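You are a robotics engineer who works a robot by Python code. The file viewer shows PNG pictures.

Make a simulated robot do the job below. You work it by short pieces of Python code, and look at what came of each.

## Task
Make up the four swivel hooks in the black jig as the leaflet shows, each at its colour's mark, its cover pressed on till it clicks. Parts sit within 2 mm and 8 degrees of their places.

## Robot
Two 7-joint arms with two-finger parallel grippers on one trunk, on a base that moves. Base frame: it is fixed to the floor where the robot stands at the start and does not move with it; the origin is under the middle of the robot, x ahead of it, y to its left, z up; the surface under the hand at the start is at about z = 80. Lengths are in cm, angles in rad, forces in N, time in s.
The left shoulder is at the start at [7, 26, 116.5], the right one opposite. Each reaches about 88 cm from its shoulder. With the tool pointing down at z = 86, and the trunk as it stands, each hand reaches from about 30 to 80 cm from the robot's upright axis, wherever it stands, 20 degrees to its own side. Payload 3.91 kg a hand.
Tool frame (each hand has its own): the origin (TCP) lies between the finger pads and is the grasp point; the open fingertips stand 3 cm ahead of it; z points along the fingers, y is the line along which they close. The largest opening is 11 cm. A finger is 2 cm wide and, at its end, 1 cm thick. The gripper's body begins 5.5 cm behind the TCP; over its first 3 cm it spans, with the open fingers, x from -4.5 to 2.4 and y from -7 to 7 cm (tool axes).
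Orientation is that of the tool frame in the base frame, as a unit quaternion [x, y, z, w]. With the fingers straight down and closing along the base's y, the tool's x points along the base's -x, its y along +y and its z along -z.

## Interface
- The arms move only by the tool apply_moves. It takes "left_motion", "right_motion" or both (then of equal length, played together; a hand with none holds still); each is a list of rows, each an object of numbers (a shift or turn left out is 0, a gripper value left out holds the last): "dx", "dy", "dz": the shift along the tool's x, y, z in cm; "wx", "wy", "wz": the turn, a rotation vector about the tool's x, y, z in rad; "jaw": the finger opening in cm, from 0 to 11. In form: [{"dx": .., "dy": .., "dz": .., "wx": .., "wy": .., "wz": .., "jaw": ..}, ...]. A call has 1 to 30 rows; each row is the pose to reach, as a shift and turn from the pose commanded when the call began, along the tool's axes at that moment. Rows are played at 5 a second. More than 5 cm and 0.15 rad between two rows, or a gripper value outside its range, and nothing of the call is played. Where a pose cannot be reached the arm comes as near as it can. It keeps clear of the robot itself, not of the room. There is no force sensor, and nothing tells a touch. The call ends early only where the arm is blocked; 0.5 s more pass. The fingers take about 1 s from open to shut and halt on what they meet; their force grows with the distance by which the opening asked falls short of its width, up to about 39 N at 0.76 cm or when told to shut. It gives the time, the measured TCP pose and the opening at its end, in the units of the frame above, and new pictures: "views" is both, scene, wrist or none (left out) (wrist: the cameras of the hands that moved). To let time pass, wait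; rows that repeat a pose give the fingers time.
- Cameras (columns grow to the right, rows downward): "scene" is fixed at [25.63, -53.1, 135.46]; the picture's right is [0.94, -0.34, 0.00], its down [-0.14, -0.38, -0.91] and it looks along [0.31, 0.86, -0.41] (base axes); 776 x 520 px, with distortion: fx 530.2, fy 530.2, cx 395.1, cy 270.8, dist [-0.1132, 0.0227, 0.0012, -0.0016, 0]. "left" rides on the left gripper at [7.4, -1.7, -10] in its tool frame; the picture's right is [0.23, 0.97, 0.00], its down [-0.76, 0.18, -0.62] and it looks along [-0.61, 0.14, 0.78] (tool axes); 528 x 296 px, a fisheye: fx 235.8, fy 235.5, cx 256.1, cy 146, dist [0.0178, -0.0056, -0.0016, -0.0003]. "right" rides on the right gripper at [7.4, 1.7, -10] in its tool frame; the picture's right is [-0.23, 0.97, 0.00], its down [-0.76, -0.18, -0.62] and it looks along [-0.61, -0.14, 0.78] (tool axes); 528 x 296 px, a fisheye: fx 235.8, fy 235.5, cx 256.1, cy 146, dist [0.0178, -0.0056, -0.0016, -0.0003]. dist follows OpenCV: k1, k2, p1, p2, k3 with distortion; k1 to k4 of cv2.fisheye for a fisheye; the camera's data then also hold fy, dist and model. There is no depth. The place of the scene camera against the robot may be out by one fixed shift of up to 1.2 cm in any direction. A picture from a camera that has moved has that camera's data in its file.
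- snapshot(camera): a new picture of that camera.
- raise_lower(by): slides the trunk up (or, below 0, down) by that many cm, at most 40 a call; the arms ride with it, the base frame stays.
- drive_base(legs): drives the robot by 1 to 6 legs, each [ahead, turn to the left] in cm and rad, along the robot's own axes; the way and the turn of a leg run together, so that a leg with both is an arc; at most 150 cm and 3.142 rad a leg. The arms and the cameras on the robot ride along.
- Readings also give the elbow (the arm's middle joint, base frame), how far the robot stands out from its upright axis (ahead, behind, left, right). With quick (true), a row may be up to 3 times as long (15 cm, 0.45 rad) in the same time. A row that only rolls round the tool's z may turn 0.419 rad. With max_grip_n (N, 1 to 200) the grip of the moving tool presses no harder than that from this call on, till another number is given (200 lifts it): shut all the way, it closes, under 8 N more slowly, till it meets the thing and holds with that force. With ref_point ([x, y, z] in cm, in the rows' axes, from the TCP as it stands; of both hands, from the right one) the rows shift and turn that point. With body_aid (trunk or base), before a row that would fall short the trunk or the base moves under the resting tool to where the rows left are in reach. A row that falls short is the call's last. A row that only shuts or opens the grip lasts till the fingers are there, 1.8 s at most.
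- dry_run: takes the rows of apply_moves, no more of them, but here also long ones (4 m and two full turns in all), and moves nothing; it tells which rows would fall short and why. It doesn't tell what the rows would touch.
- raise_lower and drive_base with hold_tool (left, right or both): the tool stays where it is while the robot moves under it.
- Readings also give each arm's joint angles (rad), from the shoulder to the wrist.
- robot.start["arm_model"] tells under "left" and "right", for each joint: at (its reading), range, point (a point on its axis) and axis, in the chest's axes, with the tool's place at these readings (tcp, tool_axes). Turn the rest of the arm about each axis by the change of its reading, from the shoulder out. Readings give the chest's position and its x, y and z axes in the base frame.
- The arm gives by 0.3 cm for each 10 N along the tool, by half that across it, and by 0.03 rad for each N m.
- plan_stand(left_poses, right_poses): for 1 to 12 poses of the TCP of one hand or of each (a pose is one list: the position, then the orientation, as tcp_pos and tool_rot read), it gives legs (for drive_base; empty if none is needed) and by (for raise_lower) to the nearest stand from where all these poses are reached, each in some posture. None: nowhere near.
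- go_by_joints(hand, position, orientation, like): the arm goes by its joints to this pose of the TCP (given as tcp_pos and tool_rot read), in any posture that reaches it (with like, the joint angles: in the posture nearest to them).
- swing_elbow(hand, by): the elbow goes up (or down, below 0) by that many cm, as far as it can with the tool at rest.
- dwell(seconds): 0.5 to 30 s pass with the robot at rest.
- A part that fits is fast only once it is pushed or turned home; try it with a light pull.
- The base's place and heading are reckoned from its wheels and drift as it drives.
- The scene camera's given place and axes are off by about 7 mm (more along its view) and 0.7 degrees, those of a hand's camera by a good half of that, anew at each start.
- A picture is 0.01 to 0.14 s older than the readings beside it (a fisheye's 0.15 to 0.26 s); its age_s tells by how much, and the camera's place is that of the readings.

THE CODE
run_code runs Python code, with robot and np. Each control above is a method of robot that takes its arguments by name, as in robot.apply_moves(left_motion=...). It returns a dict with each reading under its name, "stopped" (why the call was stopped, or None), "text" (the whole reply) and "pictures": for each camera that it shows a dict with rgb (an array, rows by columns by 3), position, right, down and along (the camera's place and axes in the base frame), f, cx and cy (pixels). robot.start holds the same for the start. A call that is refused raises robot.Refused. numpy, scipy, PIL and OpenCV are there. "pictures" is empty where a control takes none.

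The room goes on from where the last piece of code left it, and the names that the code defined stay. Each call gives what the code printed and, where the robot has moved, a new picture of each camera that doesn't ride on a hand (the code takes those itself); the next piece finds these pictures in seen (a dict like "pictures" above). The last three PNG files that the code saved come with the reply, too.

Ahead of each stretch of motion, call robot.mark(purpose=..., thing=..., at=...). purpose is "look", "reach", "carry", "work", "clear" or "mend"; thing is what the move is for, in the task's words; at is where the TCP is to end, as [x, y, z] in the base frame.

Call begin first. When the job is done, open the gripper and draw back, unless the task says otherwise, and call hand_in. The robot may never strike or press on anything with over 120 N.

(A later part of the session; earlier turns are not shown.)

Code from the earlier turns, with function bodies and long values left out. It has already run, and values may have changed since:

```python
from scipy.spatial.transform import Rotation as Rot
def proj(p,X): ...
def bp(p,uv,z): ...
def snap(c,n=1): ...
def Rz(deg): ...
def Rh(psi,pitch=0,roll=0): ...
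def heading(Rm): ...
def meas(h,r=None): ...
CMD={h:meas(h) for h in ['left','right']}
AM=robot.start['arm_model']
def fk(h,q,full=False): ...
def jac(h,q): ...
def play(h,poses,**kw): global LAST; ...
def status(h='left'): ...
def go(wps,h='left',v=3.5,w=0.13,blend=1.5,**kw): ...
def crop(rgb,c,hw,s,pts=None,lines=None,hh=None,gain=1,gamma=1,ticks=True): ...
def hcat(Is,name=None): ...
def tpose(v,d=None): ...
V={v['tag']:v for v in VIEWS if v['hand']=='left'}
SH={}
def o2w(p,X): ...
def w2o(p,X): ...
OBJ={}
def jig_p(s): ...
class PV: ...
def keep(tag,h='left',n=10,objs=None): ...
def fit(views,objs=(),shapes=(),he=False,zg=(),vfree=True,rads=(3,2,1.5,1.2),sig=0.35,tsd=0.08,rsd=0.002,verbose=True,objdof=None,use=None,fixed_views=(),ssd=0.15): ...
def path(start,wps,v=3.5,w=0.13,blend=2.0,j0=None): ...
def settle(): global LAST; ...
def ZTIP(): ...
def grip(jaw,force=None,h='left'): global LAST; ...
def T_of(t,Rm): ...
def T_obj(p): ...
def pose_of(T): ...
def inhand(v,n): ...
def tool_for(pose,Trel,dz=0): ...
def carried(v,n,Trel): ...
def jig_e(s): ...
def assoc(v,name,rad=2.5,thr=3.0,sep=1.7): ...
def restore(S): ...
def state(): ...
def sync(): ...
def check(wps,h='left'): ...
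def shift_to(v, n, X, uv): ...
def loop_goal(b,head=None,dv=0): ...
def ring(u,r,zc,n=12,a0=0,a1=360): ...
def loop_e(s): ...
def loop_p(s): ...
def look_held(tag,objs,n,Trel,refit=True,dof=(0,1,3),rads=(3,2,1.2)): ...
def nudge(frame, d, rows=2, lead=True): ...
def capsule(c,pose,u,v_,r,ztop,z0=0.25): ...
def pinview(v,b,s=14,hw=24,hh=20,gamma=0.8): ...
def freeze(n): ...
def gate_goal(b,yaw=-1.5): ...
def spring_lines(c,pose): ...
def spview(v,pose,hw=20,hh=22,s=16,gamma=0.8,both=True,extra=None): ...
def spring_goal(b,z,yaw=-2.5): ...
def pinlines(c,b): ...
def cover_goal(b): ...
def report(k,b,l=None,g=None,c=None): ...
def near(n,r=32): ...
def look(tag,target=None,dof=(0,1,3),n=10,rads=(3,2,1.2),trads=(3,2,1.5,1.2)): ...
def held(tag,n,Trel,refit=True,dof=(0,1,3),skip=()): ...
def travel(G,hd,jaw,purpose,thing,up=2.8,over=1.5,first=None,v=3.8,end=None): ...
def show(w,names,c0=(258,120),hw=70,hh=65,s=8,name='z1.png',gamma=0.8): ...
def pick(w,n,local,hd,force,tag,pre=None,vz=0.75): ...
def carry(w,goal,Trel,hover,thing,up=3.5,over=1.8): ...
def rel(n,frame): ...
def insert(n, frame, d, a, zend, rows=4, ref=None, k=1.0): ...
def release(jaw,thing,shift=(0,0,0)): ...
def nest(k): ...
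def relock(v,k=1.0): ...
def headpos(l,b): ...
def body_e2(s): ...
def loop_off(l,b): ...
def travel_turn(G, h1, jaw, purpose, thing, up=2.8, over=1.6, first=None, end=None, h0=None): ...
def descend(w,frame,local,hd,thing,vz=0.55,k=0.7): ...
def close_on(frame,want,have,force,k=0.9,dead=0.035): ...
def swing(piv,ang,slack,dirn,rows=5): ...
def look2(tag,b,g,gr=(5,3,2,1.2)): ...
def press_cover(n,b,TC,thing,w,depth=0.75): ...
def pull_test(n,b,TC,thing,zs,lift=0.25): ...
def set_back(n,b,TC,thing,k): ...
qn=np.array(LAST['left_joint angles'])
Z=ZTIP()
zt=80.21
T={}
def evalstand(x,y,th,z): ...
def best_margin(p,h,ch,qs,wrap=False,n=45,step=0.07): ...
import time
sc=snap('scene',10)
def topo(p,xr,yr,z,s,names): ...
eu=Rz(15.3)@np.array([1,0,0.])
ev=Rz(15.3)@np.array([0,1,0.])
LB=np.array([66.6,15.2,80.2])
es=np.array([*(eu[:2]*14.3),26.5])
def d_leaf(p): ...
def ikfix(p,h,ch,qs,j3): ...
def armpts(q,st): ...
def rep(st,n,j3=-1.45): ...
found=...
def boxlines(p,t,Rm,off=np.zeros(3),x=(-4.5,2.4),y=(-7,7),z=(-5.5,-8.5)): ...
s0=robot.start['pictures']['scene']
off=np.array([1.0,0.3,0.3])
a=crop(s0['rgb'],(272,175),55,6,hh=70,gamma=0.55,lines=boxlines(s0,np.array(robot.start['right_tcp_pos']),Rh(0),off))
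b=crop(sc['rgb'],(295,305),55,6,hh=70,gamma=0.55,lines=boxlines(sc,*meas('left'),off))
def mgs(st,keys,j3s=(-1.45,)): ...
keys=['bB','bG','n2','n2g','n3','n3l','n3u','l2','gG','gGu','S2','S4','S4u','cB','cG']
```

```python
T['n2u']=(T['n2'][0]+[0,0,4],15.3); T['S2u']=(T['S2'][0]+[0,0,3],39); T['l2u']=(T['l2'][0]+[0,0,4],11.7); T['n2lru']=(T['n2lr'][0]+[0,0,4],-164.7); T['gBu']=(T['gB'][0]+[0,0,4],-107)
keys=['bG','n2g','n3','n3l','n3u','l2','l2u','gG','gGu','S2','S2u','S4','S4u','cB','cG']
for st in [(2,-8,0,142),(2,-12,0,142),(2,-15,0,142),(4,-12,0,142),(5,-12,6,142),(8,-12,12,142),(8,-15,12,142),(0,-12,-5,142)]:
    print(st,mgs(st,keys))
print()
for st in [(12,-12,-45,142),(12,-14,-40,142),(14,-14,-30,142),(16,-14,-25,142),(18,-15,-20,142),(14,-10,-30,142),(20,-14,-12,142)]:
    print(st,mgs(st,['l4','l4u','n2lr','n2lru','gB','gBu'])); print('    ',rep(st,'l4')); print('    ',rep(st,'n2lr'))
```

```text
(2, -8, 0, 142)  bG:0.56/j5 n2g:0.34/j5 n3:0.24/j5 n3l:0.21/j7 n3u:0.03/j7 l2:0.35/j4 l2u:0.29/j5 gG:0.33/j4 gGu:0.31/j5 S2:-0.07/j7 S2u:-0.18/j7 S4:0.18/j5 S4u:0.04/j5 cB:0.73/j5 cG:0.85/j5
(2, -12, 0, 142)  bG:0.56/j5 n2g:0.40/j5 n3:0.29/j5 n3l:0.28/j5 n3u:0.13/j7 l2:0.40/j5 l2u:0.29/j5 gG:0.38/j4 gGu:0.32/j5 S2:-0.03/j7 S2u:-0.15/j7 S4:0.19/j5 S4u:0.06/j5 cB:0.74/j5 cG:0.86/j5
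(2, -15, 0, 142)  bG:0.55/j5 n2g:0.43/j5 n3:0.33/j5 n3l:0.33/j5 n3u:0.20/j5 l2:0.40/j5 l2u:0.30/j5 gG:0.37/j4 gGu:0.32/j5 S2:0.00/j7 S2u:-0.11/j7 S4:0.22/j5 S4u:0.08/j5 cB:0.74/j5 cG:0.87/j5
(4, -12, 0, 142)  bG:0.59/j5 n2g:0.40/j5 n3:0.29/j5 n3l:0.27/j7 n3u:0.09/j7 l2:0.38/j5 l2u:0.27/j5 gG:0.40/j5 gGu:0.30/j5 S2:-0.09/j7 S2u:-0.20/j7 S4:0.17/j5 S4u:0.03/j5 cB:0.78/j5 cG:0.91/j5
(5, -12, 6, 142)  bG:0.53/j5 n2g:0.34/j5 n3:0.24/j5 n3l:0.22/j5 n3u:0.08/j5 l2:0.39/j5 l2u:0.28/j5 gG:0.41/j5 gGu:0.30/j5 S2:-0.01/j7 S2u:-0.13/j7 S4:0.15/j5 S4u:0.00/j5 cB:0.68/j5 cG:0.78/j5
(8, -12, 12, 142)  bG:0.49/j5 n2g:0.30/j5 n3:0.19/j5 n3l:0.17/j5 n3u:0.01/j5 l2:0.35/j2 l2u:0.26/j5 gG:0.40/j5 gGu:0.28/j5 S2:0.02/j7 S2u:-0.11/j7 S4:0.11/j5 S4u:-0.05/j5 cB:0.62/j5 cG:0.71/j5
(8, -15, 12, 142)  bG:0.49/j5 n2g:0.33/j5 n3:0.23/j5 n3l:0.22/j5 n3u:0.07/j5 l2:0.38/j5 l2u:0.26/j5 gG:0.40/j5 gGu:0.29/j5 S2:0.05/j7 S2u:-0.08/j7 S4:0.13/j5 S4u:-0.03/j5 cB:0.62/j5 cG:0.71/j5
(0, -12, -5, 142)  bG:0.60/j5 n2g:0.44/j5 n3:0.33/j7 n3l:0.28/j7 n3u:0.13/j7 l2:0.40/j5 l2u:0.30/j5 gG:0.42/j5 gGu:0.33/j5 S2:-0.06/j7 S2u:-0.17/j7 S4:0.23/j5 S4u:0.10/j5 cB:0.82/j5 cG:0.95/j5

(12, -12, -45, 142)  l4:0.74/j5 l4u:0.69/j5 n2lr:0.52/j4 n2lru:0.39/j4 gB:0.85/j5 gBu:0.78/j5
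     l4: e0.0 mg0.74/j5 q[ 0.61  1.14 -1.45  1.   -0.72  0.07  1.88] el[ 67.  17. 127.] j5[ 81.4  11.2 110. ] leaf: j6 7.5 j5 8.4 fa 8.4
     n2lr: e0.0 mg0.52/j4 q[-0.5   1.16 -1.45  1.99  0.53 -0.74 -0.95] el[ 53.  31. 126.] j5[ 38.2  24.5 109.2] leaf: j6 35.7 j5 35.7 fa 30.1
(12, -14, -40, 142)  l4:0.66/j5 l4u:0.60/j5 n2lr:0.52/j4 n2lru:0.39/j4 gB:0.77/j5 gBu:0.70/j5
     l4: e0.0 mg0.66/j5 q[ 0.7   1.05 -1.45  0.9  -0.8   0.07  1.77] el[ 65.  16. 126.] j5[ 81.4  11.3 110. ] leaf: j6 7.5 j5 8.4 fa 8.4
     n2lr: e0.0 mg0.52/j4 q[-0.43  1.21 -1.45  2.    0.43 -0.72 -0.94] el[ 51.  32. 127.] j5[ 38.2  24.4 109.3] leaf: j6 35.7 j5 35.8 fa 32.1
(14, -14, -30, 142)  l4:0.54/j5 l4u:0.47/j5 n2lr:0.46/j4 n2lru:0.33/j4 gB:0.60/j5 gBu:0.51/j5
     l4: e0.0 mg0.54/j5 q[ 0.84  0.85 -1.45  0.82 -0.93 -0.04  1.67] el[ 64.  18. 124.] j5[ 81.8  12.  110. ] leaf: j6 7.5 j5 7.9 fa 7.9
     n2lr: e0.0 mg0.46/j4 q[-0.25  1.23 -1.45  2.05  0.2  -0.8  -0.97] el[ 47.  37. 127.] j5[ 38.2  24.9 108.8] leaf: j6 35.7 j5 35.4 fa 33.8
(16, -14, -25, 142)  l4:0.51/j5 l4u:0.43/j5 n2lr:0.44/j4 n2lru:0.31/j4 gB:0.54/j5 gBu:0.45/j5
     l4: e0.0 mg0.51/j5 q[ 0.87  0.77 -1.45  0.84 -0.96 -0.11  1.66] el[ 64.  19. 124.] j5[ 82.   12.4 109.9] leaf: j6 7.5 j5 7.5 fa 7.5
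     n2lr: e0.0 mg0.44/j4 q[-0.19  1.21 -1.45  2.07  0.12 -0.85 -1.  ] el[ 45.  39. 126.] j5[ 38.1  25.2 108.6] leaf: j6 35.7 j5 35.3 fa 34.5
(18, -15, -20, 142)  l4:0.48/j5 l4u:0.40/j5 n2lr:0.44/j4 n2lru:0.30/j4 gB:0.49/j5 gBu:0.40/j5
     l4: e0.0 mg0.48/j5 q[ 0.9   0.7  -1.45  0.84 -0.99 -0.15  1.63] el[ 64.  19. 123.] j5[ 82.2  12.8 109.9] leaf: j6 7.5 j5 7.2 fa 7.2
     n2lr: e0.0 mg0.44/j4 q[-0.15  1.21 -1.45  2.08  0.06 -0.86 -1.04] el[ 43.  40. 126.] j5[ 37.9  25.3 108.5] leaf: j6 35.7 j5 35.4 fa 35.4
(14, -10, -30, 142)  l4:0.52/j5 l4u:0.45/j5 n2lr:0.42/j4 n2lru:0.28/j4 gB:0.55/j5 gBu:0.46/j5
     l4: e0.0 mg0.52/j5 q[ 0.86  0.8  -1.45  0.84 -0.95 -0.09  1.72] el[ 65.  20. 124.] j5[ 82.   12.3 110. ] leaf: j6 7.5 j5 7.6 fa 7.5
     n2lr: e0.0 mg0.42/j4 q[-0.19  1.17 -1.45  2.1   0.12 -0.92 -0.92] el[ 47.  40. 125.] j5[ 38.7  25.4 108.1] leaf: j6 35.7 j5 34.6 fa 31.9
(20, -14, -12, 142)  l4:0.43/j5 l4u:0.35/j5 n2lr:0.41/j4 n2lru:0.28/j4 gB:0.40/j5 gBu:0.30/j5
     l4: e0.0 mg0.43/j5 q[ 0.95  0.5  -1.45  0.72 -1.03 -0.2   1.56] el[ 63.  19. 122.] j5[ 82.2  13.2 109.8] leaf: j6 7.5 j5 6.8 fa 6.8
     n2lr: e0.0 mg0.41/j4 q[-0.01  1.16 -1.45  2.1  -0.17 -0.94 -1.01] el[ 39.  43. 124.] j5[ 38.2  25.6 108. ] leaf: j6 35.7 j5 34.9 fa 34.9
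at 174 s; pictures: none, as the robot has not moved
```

```python
def mg1(st,n,j3=-1.45):
    x,y,th,z=st; m=AM['left']; p,h=T[n]; q,e=ikfix(Rz(-th)@(p-[x,y,0]),h-th,np.array([0,0,z]),qn,j3); mg=np.minimum(q-m['lo'],m['hi']-q)
    return (mg.min() if e<0.05 else -9),q
t0=time.time(); res_=[]
for sy in (10,2,-6,-14):
    for th in (-30,-15,0,15):
        for dist in (52,):
            sx=81.7-np.sqrt(dist**2-(11.7-sy)**2); b=np.array([sx,sy])-(Rz(th)@[7,26,0])[:2]; st=(round(b[0],1),round(b[1],1),th,142)
            edge=35-(b@[0.965,0.264])
            print(st,'edge %.0f'%edge,mgs(st,['l4','n2g','n2','n3l','n3u','S2','S4','cG','bG']))
print(time.time()-t0)
```

```text
(np.float64(10.7), np.float64(-9.0), -30, 142) edge 27  l4:0.41/j4 n2g:0.48/j4 n2:0.44/j4 n3l:0.23/j7 n3u:0.00/j7 S2:-0.54/j7 S4:0.29/j5 cG:0.49/j1 bG:0.80/j7
(np.float64(16.2), np.float64(-13.3), -15, 142) edge 23  l4:0.33/j4 n2g:0.49/j4 n2:0.44/j4 n3l:0.35/j7 n3u:0.04/j7 S2:-0.46/j7 S4:0.14/j5 cG:0.71/j1 bG:1.06/j7
(np.float64(22.7), np.float64(-16.0), 0, 142) edge 17  l4:0.29/j4 n2g:0.49/j4 n2:0.45/j4 n3l:0.41/j4 n3u:0.07/j7 S2:-0.37/j7 S4:-0.02/j5 cG:0.98/j4 bG:0.97/j5
(np.float64(29.7), np.float64(-16.9), 15, 142) edge 11  l4:0.29/j4 n2g:0.50/j4 n2:0.45/j4 n3l:0.42/j4 n3u:0.03/j5 S2:-0.30/j7 S4:-0.19/j5 cG:0.99/j4 bG:0.75/j5
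(np.float64(11.6), np.float64(-17.0), -30, 142) edge 28  l4:0.46/j4 n2g:0.57/j4 n2:0.53/j4 n3l:0.44/j4 n3u:0.30/j4 S2:-0.27/j7 S4:0.46/j4 cG:0.41/j1 bG:0.75/j7
(np.float64(17.1), np.float64(-21.3), -15, 142) edge 24  l4:0.37/j4 n2g:0.58/j4 n2:0.53/j4 n3l:0.44/j4 n3u:0.30/j4 S2:-0.17/j7 S4:0.46/j4 cG:0.65/j1 bG:1.10/j7
(np.float64(23.6), np.float64(-24.0), 0, 142) edge 19  l4:0.32/j4 n2g:0.58/j4 n2:0.54/j4 n3l:0.44/j4 n3u:0.31/j4 S2:-0.07/j7 S4:0.37/j5 cG:0.99/j1 bG:0.97/j5
(np.float64(30.6), np.float64(-24.9), 15, 142) edge 12  l4:0.30/j4 n2g:0.59/j4 n2:0.54/j4 n3l:0.45/j4 n3u:0.31/j4 S2:0.01/j7 S4:0.22/j5 cG:1.12/j3 bG:0.73/j5
(np.float64(13.7), np.float64(-25.0), -30, 142) edge 28  l4:0.51/j4 n2g:0.71/j4 n2:0.67/j4 n3l:0.52/j4 n3u:0.39/j4 S2:0.01/j7 S4:0.44/j4 cG:0.34/j1 bG:0.60/j4
(np.float64(19.3), np.float64(-29.3), -15, 142) edge 24  l4:0.42/j4 n2g:0.71/j4 n2:0.67/j4 n3l:0.52/j4 n3u:0.39/j4 S2:0.13/j7 S4:0.44/j4 cG:0.57/j1 bG:0.67/j4
(np.float64(25.8), np.float64(-32.0), 0, 142) edge 19  l4:0.35/j4 n2g:0.71/j4 n2:0.67/j4 n3l:0.53/j4 n3u:0.40/j4 S2:0.23/j7 S4:0.45/j4 cG:0.71/j4 bG:0.55/j4
(np.float64(32.8), np.float64(-32.9), 15, 142) edge 12  l4:0.31/j4 n2g:0.73/j4 n2:0.68/j4 n3l:0.53/j4 n3u:0.40/j4 S2:0.33/j7 S4:0.45/j4 cG:0.65/j4 bG:X
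(np.float64(17.4), np.float64(-33.0), -30, 142) edge 27  l4:0.59/j4 n2g:0.67/j1 n2:0.59/j1 n3l:0.67/j4 n3u:0.55/j4 S2:0.23/j7 S4:0.49/j4 cG:X bG:X
(np.float64(23.0), np.float64(-37.3), -15, 142) edge 23  l4:0.48/j4 n2g:0.89/j4 n2:0.83/j1 n3l:0.67/j4 n3u:0.54/j4 S2:0.37/j7 S4:0.49/j4 cG:X bG:X
(np.float64(29.5), np.float64(-40.0), 0, 142) edge 17  l4:0.39/j4 n2g:0.89/j4 n2:0.86/j4 n3l:0.67/j4 n3u:0.54/j4 S2:0.50/j7 S4:0.49/j4 cG:X bG:X
(np.float64(36.5), np.float64(-40.9), 15, 142) edge 11  l4:0.34/j4 n2g:0.91/j4 n2:0.87/j4 n3l:0.67/j4 n3u:0.54/j4 S2:0.60/j4 S4:0.49/j4 cG:X bG:X
7.109513759613037
at 174 s; pictures: none, as the robot has not moved
```

```python
T['bGu']=(T['bG'][0]+[0,0,4],7.2); T['cGu']=(T['cG'][0]+[0,0,3],15.3)
for st in [(17,-27,-20,142),(19,-27,-13,142)]:
    print(st,'edge',35-(np.array(st[:2])@[0.965,0.264]))
    for n in ['l2','n2l','n2u','gB','gBu','S2','S2u','cB','bG','bGu','n3','n3u','l4','l4u','n3lr','gG','S4','S4u','cG','cGu']: print('  ',rep(st,n))
rr=snap('right',6)
for uv in [(38,22),(70,68),(108,116)]: print('cabinet foot',bp(rr,uv,0))
for uv in [(108,118),(229,36),(300,2)]: print('table edge',bp(rr,uv,80.2),bp(rr,uv,0))
crop(rr['rgb'],(150,90),150,4,hh=90,gamma=0.7).save('z1.png')
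```

```text
(17, -27, -20, 142) edge 25.723
   l2: e0.0 mg0.57/j7 q[ 0.52  1.15 -1.45  1.7  -0.72 -0.46  2.43] el[ 53.  23. 126.] j5[ 61.7   9.8 109.2] leaf: j6 19.3 j5 19.6 fa 19.6
   n2l: e0.0 mg0.63/j4 q[-0.26  1.38 -1.45  1.88  0.16 -0.49  2.09] el[ 43.  30. 132.] j5[ 37.3  23.2 110.3] leaf: j6 35.6 j5 37.3 fa 37.3
   n2u: e0.0 mg0.53/j4 q[-0.23  1.5  -1.45  1.99  0.12 -0.49  2.12] el[ 44.  31. 136.] j5[ 39.5  23.7 114.4] leaf: j6 35.7 j5 37.3 fa 37.3
   gB: e0.0 mg0.63/j5 q[ 0.7   1.04 -1.45  1.38 -0.84 -0.27  0.26] el[ 57.  19. 126.] j5[ 70.6   9.3 109.8] leaf: j6 12.8 j5 13.8 fa 13.8
   gBu: e0.0 mg0.55/j5 q[ 0.76  1.11 -1.45  1.51 -0.92 -0.29  0.33] el[ 56.  21. 128.] j5[ 70.8   9.3 113.7] leaf: j6 14.3 j5 15.3 fa 15.3
   S2: e0.0 mg0.06/j7 q[ 0.28  1.16 -1.45  1.99 -0.55 -0.76  2.95] el[ 49.  25. 125.] j5[ 50.8   8.2 108.5] leaf: j6 30.2 j5 28.6 fa 28.6
   S2u: e0.0 mg-0.03/j7 q[ 0.32  1.21 -1.45  2.09 -0.63 -0.79  3.03] el[ 49.  26. 127.] j5[ 51.2   8.1 111.4] leaf: j6 31.6 j5 29.7 fa 29.7
   cB: e0.0 mg0.58/j4 q[-0.56  1.15 -1.45  0.61  0.51  0.5   2.4 ] el[ 35.  30. 126.] j5[ 32.1  46.2 110.2] leaf: j6 30.7 j5 36.3 fa 36.3
   bG: e0.0 mg0.74/j4 q[-0.22  1.27 -1.45  0.78  0.12  0.5   2.07] el[ 42.  29. 128.] j5[ 44.3  42.9 109.4] leaf: j6 21.2 j5 26.4 fa 26.4
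   bGu: e0.0 mg0.88/j1 q[-0.27  1.41 -1.45  0.97  0.17  0.43  2.1 ] el[ 43.  30. 133.] j5[ 44.3  43.3 113.6] leaf: j6 23.1 j5 28.2 fa 28.2
   n3: e0.0 mg0.53/j4 q[-0.05  1.33 -1.45  1.99 -0.09 -0.66  2.21] el[ 45.  29. 130.] j5[ 42.2  17.3 109.7] leaf: j6 33.8 j5 34.2 fa 34.2
   n3u: e0.0 mg0.38/j4 q[-0.12  1.4  -1.45  2.13 -0.   -0.74  2.17] el[ 44.  30. 132.] j5[ 40.1  17.2 113.2] leaf: j6 37.5 j5 37.7 fa 37.7
   l4: e0.0 mg0.45/j4 q[ 0.88  0.73 -1.45  0.48 -0.96  0.08  1.31] el[ 62.   9. 123.] j5[ 81.7  11.1 110. ] leaf: j6 7.5 j5 8.6 fa 8.6
   l4u: e0.0 mg0.45/j5 q[ 0.92  0.88 -1.45  0.78 -1.01 -0.01  1.44] el[ 62.  13. 126.] j5[ 81.7  11.8 114. ] leaf: j6 7.4 j5 10.3 fa 10.3
   n3lr: e0.0 mg0.51/j4 q[-0.11  1.31 -1.45  2.   -0.01 -0.7  -0.98] el[ 44.  29. 129.] j5[ 40.   17.  109.4] leaf: j6 35.6 j5 36.0 fa 36.0
   gG: e0.0 mg0.83/j5 q[ 0.48  1.23 -1.45  1.59 -0.63 -0.32  0.98] el[ 51.  25. 128.] j5[ 61.9  15.6 109.7] leaf: j6 15.9 j5 17.9 fa 17.9
   S4: e0.0 mg0.44/j4 q[ 0.18  1.08 -1.45  2.07 -0.5  -0.95 -1.48] el[ 47.  24. 122.] j5[ 46.    5.2 107.4] leaf: j6 36.0 j5 33.0 fa 33.0
   S4u: e0.0 mg0.30/j4 q[ 0.23  1.13 -1.45  2.21 -0.66 -0.99 -1.31] el[ 48.  24. 124.] j5[ 46.9   4.6 111.1] leaf: j6 37.9 j5 34.3 fa 34.0
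   cG: e0.0 mg0.48/j1 q[-0.67  1.14 -1.45  0.72  0.61  0.38  2.38] el[ 33.  30. 127.] j5[ 27.   45.3 110.6] leaf: j6 35.8 j5 41.0 fa 41.0
   cGu: e0.0 mg0.42/j1 q[-0.73  1.24 -1.45  0.87  0.65  0.32  2.37] el[ 35.  31. 130.] j5[ 27.3  45.7 113.8] leaf: j6 37.2 j5 42.2 fa 42.2
(19, -27, -13, 142) edge 23.793
   l2: e0.0 mg0.59/j7 q[ 0.6   1.04 -1.45  1.68 -0.83 -0.51  2.41] el[ 51.  24. 124.] j5[ 61.8  10.1 109. ] leaf: j6 19.3 j5 19.3 fa 19.3
   n2l: e0.0 mg0.60/j4 q[-0.12  1.37 -1.45  1.91 -0.   -0.54  2.04] el[ 39.  33. 132.] j5[ 37.2  23.5 110.1] leaf: j6 35.6 j5 37.2 fa 37.2
   n2u: e0.0 mg0.49/j4 q[-0.06  1.49 -1.45  2.02 -0.07 -0.53  2.09] el[ 40.  33. 136.] j5[ 39.4  24.  114.2] leaf: j6 35.7 j5 37.2 fa 37.2
   gB: e0.0 mg0.54/j5 q[ 0.76  0.92 -1.45  1.35 -0.92 -0.33  0.22] el[ 55.  20. 124.] j5[ 70.7   9.7 109.6] leaf: j6 12.8 j5 13.4 fa 13.4
   gBu: e0.0 mg0.46/j5 q[ 0.82  0.98 -1.45  1.48 -1.01 -0.34  0.31] el[ 55.  22. 126.] j5[ 70.9   9.6 113.6] leaf: j6 14.3 j5 15.0 fa 15.0
   S2: e0.0 mg0.04/j7 q[ 0.36  1.08 -1.45  1.98 -0.71 -0.8   2.96] el[ 46.  26. 123.] j5[ 51.    8.3 108.3] leaf: j6 30.2 j5 28.3 fa 28.3
   S2u: e0.0 mg-0.07/j7 q[ 0.41  1.12 -1.45  2.08 -0.81 -0.81  3.07] el[ 47.  27. 124.] j5[ 51.5   8.  111.2] leaf: j6 31.6 j5 29.4 fa 29.4
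   cB: e0.0 mg0.79/j1 q[-0.36  1.28 -1.45  0.83  0.28  0.45  2.15] el[ 35.  32. 129.] j5[ 33.1  46.1 110.4] leaf: j6 30.7 j5 35.6 fa 35.6
   bG: e0.0 mg0.85/j4 q[ 0.01  1.31 -1.45  0.88 -0.14  0.42  1.83] el[ 40.  32. 129.] j5[ 45.2  43.2 109.7] leaf: j6 21.2 j5 25.7 fa 25.7
   bGu: e0.0 mg1.03/j4 q[-0.    1.44 -1.45  1.06 -0.13  0.38  1.86] el[ 40.  33. 134.] j5[ 45.2  43.5 113.8] leaf: j6 23.1 j5 27.6 fa 27.6
   n3: e0.0 mg0.51/j4 q[ 0.08  1.29 -1.45  2.   -0.26 -0.7   2.2 ] el[ 41.  31. 129.] j5[ 42.2  17.6 109.5] leaf: j6 33.8 j5 34.0 fa 34.0
   n3u: e0.0 mg0.36/j4 q[ 0.03  1.36 -1.45  2.15 -0.21 -0.78  2.19] el[ 41.  32. 131.] j5[ 40.3  17.4 112.9] leaf: j6 37.5 j5 37.4 fa 37.4
   l4: e0.0 mg0.33/j4 q[ 0.94  0.57 -1.45  0.37 -1.    0.03  1.22] el[ 62.   8. 123.] j5[ 81.7  11.5 110. ] leaf: j6 7.5 j5 8.3 fa 8.3
   l4u: e0.0 mg0.41/j5 q[ 0.98  0.73 -1.45  0.73 -1.06 -0.07  1.4 ] el[ 61.  14. 126.] j5[ 81.8  12.3 114. ] leaf: j6 7.4 j5 10.0 fa 10.0
   n3lr: e0.0 mg0.49/j4 q[ 0.01  1.28 -1.45  2.02 -0.18 -0.74 -0.99] el[ 40.  31. 128.] j5[ 40.   17.3 109.1] leaf: j6 35.6 j5 35.8 fa 35.8
   gG: e0.0 mg0.71/j5 q[ 0.58  1.13 -1.45  1.58 -0.75 -0.37  0.94] el[ 50.  26. 126.] j5[ 62.   16.  109.5] leaf: j6 15.9 j5 17.6 fa 17.6
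   S4: e0.0 mg0.45/j4 q[ 0.26  1.   -1.45  2.07 -0.68 -0.98 -1.43] el[ 45.  25. 120.] j5[ 46.3   5.1 107.2] leaf: j6 36.0 j5 32.7 fa 32.7
   S4u: e0.0 mg0.31/j4 q[ 0.33  1.03 -1.45  2.21 -0.91 -1.01 -1.19] el[ 46.  25. 121.] j5[ 47.4   4.  111. ] leaf: j6 37.9 j5 34.0 fa 33.8
   cG: e0.0 mg0.64/j1 q[-0.51  1.27 -1.45  0.91  0.42  0.35  2.18] el[ 33.  33. 130.] j5[ 27.6  45.3 110.7] leaf: j6 35.8 j5 40.6 fa 40.6
   cGu: e0.0 mg0.59/j1 q[-0.57  1.36 -1.45  1.04  0.47  0.3   2.19] el[ 34.  33. 133.] j5[ 27.7  45.6 113.8] leaf: j6 37.2 j5 41.9 fa 41.9
cabinet foot [ -21.52 -162.18    0.  ]
cabinet foot [  29.2  -149.03    0.  ]
cabinet foot [  81.09 -136.49    0.  ]
table edge [ 51.55 -61.54  80.2 ] [  82.83 -137.71    0.  ]
table edge [36.75 -5.97 80.2 ] [ 51.12 -18.64   0.  ]
table edge [31.16 16.19 80.2 ] [39.13 28.84  0.  ]
at 174 s; pictures: z1.png
```

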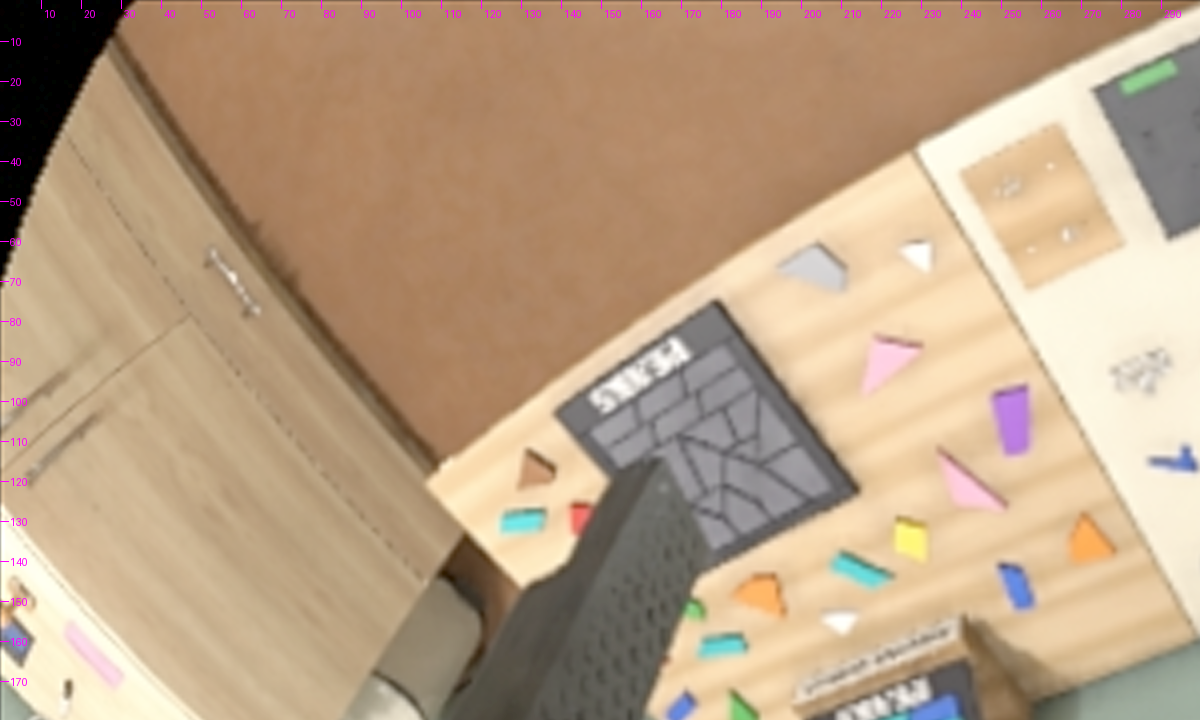

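```python
w=V['Y_done']; relock(w); p=OBJ['bB']['pose']
OBJ['gY']['pose']=gate_goal('bY',-1.2)
G=o2w(p,[0.65,0,2.2+ZTIP()]); c0,Rc0=CMD['left']
wps=[(c0+[0,0,1.0],Rc0,None,1.0),(c0+[0,0,2.2],Rc0,None,1.8),(G+[0,0,1.8],p[3],4.3,3.8),(G,p[3],None,1.5)]
if check(wps):
    robot.mark(purpose='reach',thing='blue body',at=(G-[0,0,1.67]).tolist())
    go(wps,max_grip_n=200); settle()
    w=look('bB_h','bB'); p=OBJ['bB']['pose']; print(w2o(p,tpose(w)[0]),heading(tpose(w)[1])-p[3])
    show(w,['bB'],c0=(262,110),hw=100,hh=85,s=5)
```

```text
t 176.1 tcp [46.35 34.93 85.4 ] head 18.19 meas-cmd [0.05 0.11 0.12] rot [-0.15  0.21 -0.03] jaw 4.28 q [ 0.87  0.72 -1.44  1.36 -1.09 -0.41  2.38] chest [0.04, 0.1, 141.89]
bB_h d [-0.05 -0.07 -0.01] [ 0.03  0.1  -0.05] jig:82,0.16 | bR:65,0.44 | gR:20,0.62 | cR:4,0.40 | bY:32,1.15 | bG:94,0.21 | gG:68,0.23 | cB:80,0.25
true-cmd [ 0.   -0.02  0.1 ] [-0.07  0.23 -0.09] jaw 4.28
bB [45.69 34.61 80.21 18.12  0.    0.  ] moved [ 0.01 -0.01  0.  ] -0.1 edges 195 / 199
[ 0.64 -0.01  5.18] 0.013715686025037144
at 177 s; pictures: scene, z1.png
```

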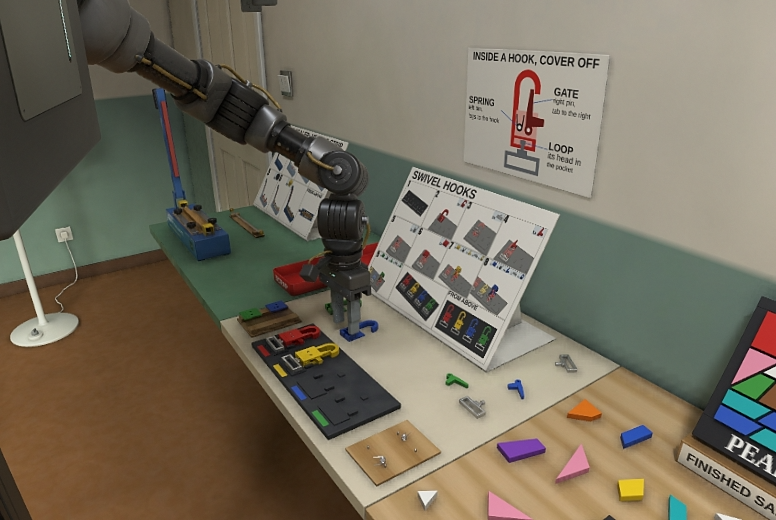

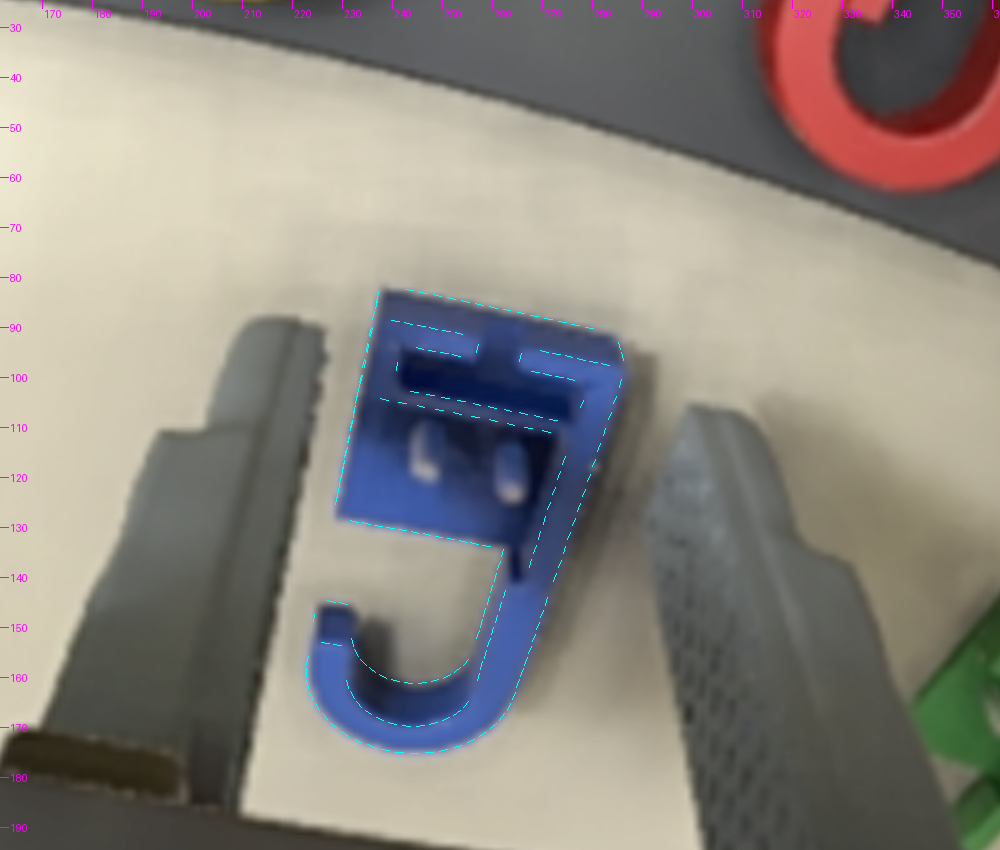

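```python
w,TB=pick(w,'bB',[0.65,0,0.6],p[3],16,('bB_c','blue body'))
if 3.2<w['jaw']<3.5:
    goal=nest(2); goal[:3]=o2w(goal,[-0.03,0,0])
    ok=carry(w,goal,TB,0.9,'blue body',up=3.6,over=1.6)
    w=held('bB_p1','bB',TB); d,a=rel('bB',nest(2))
    show(w,['bB','jig','bY','cY'],c0=(290,110),hw=120,hh=85,s=5,gamma=0.6)
```

```text
t 178.9 tcp [46.32 34.8  83.63] head 18.19 meas-cmd [ 0.01 -0.01 -0.05] rot [-0.15  0.21  0.07] jaw 3.36 q [ 0.84  0.7  -1.45  1.29 -1.05 -0.41  2.34] chest [0.06, 0.08, 141.89]
bB_c d [ 0.01 -0.06 -0.06] [ 0.01  0.09 -0.08] jig:81,0.18 | bR:68,0.29 | gR:24,0.65 | cR:5,0.23 | bY:34,1.23 | bG:100,0.17 | gG:65,0.25 | cB:71,0.36
true-cmd [ 0.03 -0.07 -0.05] [-0.05  0.27  0.07] jaw 3.36
bB [45.77 34.53 80.21 18.81  0.    0.  ] moved [ 0.05 -0.11  0.  ] 0.7 edges 137 / 141
tcp in part [0.61 0.02 3.42] heading diff -0.63
t 181.6 tcp [38.22 20.53 85.46] head 14.59 meas-cmd [-0.16  0.32 -0.01] rot [ 0.15 -0.26 -0.1 ] jaw 3.36 q [ 0.8   0.53 -1.5   1.64 -1.24 -0.67  2.8 ] chest [-0.13, 0.1, 142.1]
bB_p1 d [ 0.08 -0.02 -0.02] [0.05 0.03 0.06] jig:450,0.25 | brd:87,0.23 | bR:71,0.48 | gR:37,0.32 | cR:62,0.33 | bY:17,0.34 | cY:59,0.29 | cB:42,0.12 | cG:55,0.12
true-cmd [-0.05  0.21  0.04] [ 0.22 -0.14  0.04] jaw 3.36
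slip in grip [ 0.    0.02 -0.  ] [-0.13  0.    0.  ] edges 138 / 141
bB offset from goal [-0.    0.24  0.94] yaw -0.09 tilt [ 0.18 -0.2 ]
at 182 s; pictures: scene, z1.png
```

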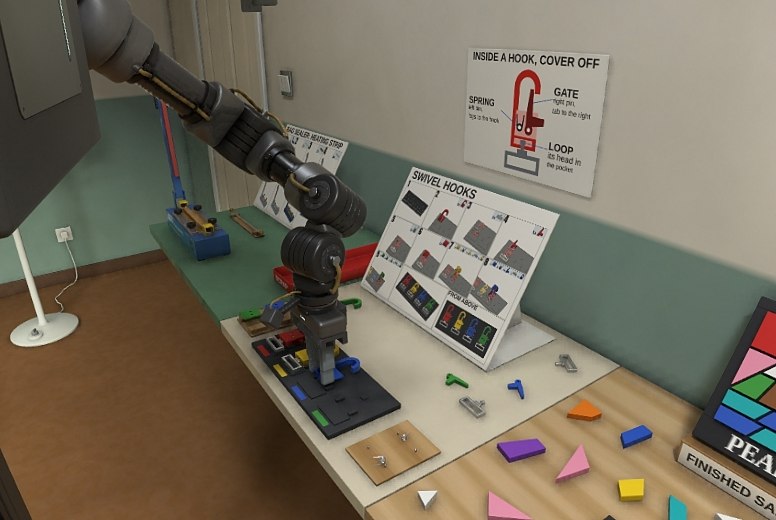

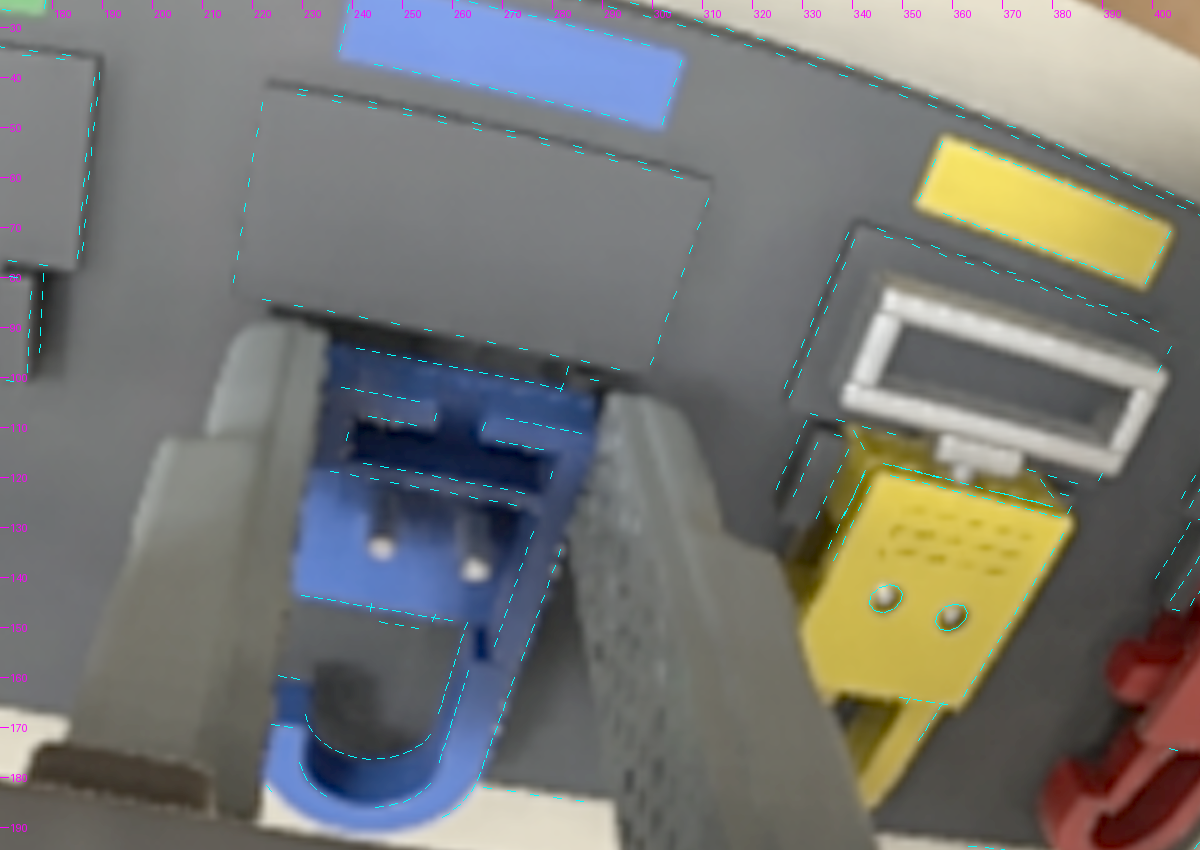

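```python
TB=inhand(w,'bB')
robot.mark(purpose='carry',thing='blue body',at=(CMD['left'][0]-[0,0,d[2]]).tolist())
insert('bB',nest(2),np.array([d[0]-0.0,d[1]*0.92,d[2]]),a,0.02,rows=4)
w=held('bB_p2','bB',TB); d,a=rel('bB',nest(2))
show(w,['bB','jig'],c0=(262,130),hw=70,hh=70,s=7,gamma=0.6)
```

```text
t 183.2 tcp [38.25 20.15 84.65] head 14.82 meas-cmd [-0.19  0.15  0.1 ] rot [ 0.26 -0.25  0.04] jaw 3.36 q [ 0.79  0.52 -1.5   1.61 -1.22 -0.67  2.77] chest [-0.02, -0.08, 141.97]
bB_p2 d [ 0.09  0.03 -0.04] [-0.03 -0.01 -0.03] jig:470,0.33 | brd:84,0.25 | bR:63,0.41 | gR:40,0.22 | cR:70,0.17 | bY:23,0.46 | cY:65,0.42 | cB:42,0.11 | cG:47,0.07
true-cmd [-0.07  0.13  0.09] [ 0.23 -0.17 -0.01] jaw 3.35
slip in grip [-0.02 -0.01  0.  ] [0.82 0.   0.  ] edges 92 / 128
bB offset from goal [-0.07 -0.05  0.07] yaw 0.77 tilt [ 0.17 -0.22]
at 184 s; pictures: scene, z1.png
```

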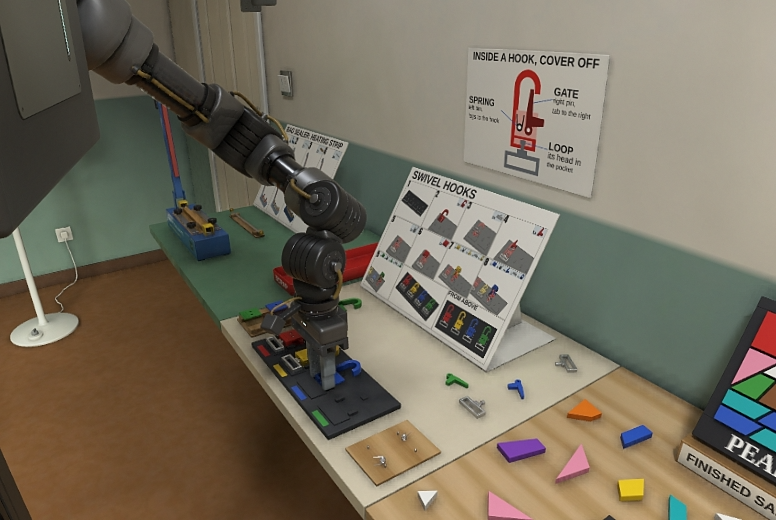

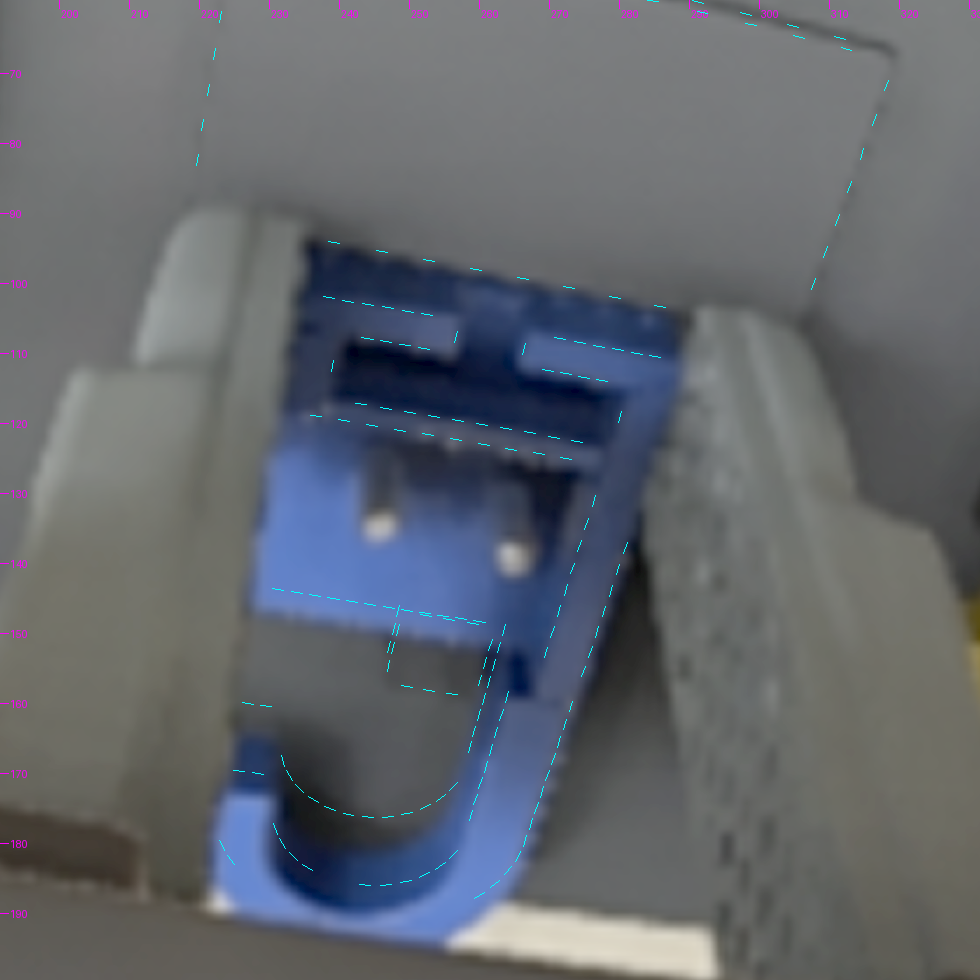

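```python
robot.mark(purpose='mend',thing='blue body (seat it in its nest)',at=(CMD['left'][0]+Rz(15.3)@[-0.12,0,0]).tolist())
c0,Rc0=CMD['left']; U=Rz(15.3)
play('left',[(c0+U@np.array(s),Rc0,None) for s in ([-0.07,0.02,0.04],[-0.14,0.03,0.02],[-0.14,0.03,0.0])]); status(); settle()
w=held('bB_p3','bB',TB,refit=False); d,a=rel('bB',nest(2))
a1=crop(V['bB_p2']['rgb'],(262,130),45,7,hh=68,gamma=0.55); a2=crop(w['rgb'],(262,130),45,7,hh=68,gamma=0.55); hcat([a1,a2]).save('z1.png')
```

```text
t 184.5 tcp [38.23 20.14 84.65] head 14.82 meas-cmd [-0.07  0.15  0.1 ] rot [ 0.28 -0.36  0.04] jaw 3.35 q [ 0.79  0.52 -1.5   1.61 -1.22 -0.68  2.77] chest [0.02, 0.07, 142.03]
bB_p3 d [ 0.09  0.02 -0.05] [-0.02  0.05 -0.01] jig:462,0.34 | brd:87,0.22 | bR:64,0.37 | gR:39,0.21 | cR:70,0.20 | bY:20,0.70 | cY:63,0.46 | cB:42,0.15 | cG:47,0.09
true-cmd [0.04 0.12 0.09] [ 0.27 -0.26  0.03] jaw 3.35
bB offset from goal [-0.07 -0.05  0.06] yaw -0.01 tilt [ 0.19 -0.32]
at 185 s; pictures: scene, z1.png
```

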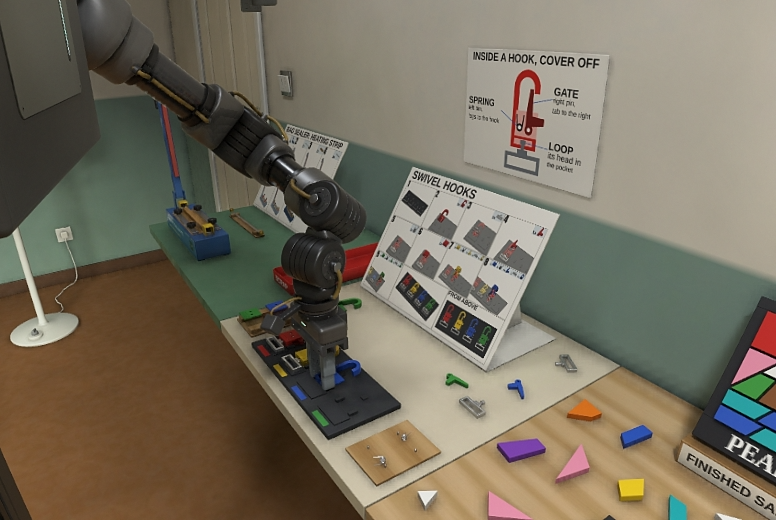

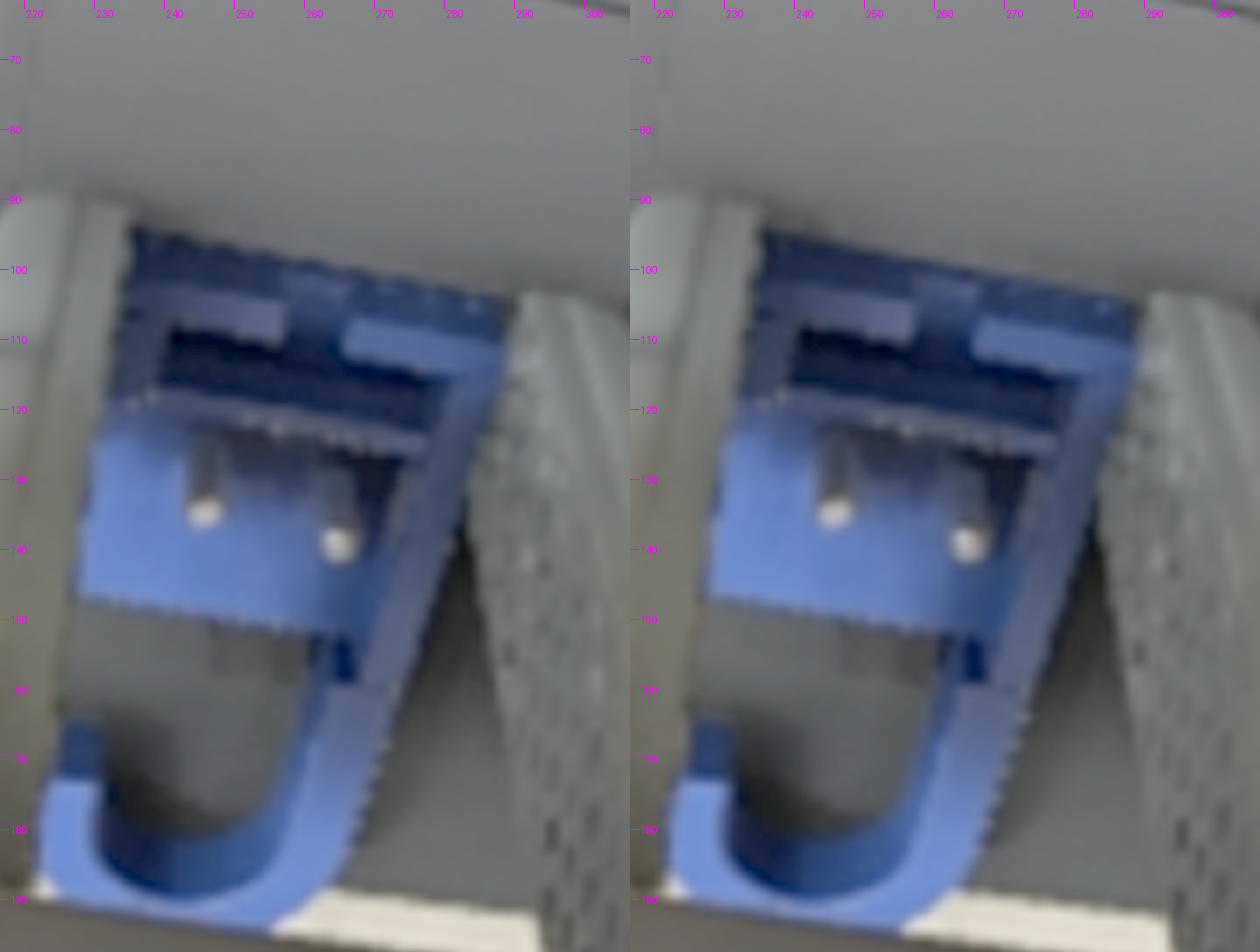

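```python
def pitched(w,n,k,p0=-4.5):
    ps=OBJ[n]['pose'].copy(); zg0=OBJ[n]['zg']; OBJ[n]['zg']=None
    OBJ[n]['pose'][5]=p0; OBJ[n]['pose'][2]=nest(k)[2]; OBJ[n]['pose'][:2]=o2w(ps,[0.07,0,0])[:2]
    w['objs'].append(n)
    fit([w],objs=[n],objdof={n:[0,1,2,3,5]},rads=(3,2,1.5,1.2),vfree=False,use=[n],verbose=1)
    p=OBJ[n]['pose']; s=SH['body']
    for nm,X in [('heel',[0,0,0]),('rear at pad top',[0,0,0.27]),('front edge',[s.Lb,0.4,0])]: print(nm,w2o(OBJ['jig']['pose'],o2w(p,X)))
    print('pad',SH['jig'].pa,'stop',SH['jig'].sa,SH['jig'].sH)
    show(w,[n,'jig'],c0=(262,135),hw=60,hh=62,s=8,gamma=0.55); w['objs'].remove(n); return ps
ps=pitched(w,'bB',2)
```

```text
bB_p3 d [ 0.09  0.02 -0.05] [-0.02  0.05 -0.01] bB:116,0.28
bB [37.813 19.963 81.232 15.183  0.193 -4.525] sd [0.062 0.042 0.112 0.23  0.    0.553]
heel [ -0.01 -15.27   0.08]
rear at pad top [ -0.03 -15.28   0.35]
front edge [  3.76 -14.88   0.38]
pad -0.10633451480526482 stop 3.8088373734870387 0.3039736290504331
at 185 s; pictures: z1.png
```

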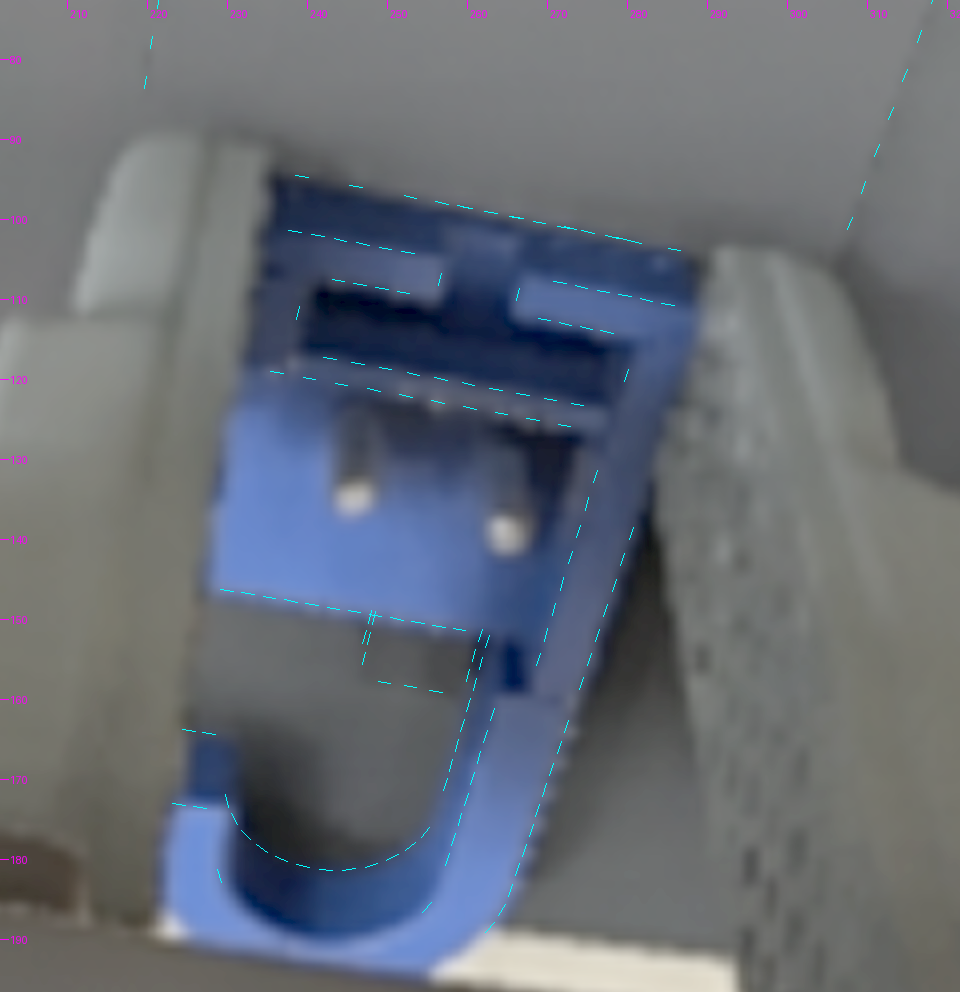

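```python
OBJ['bB']['pose']=ps; c0,Rc0=CMD['left']
robot.mark(purpose='mend',thing='blue body (seat it in its nest)',at=(c0+U@[-0.03,0,0.05]).tolist())
play('left',[(c0+U@np.array(s),Rc0,None) for s in ([0,0,0.14],[-0.03,0,0.18],[-0.03,0,0.12],[-0.03,0,0.04])]); status(); settle()
w=held('bB_p4','bB',TB,refit=False); d,a=rel('bB',nest(2))
a1=crop(V['bB_p3']['rgb'],(262,130),45,7,hh=68,gamma=0.55); a2=crop(w['rgb'],(262,130),45,7,hh=68,gamma=0.55); hcat([a1,a2]).save('z1.png')
```

```text
t 185.8 tcp [38.23 20.15 84.65] head 14.82 meas-cmd [-0.04  0.16  0.06] rot [ 0.26 -0.25  0.04] jaw 3.35 q [ 0.79  0.52 -1.5   1.61 -1.22 -0.68  2.78] chest [0.03, 0.07, 142.03]
bB_p4 d [ 0.01 -0.01  0.01] [-0.01  0.06 -0.05] jig:467,0.31 | brd:87,0.25 | bR:62,0.42 | gR:41,0.25 | cR:72,0.21 | bY:26,0.64 | cY:62,0.47 | cB:42,0.12 | cG:48,0.07
true-cmd [-0.01  0.11  0.06] [ 0.26 -0.3   0.01] jaw 3.35
bB offset from goal [-0.15 -0.05  0.07] yaw -0.03 tilt [ 0.17 -0.36]
at 186 s; pictures: scene, z1.png
```

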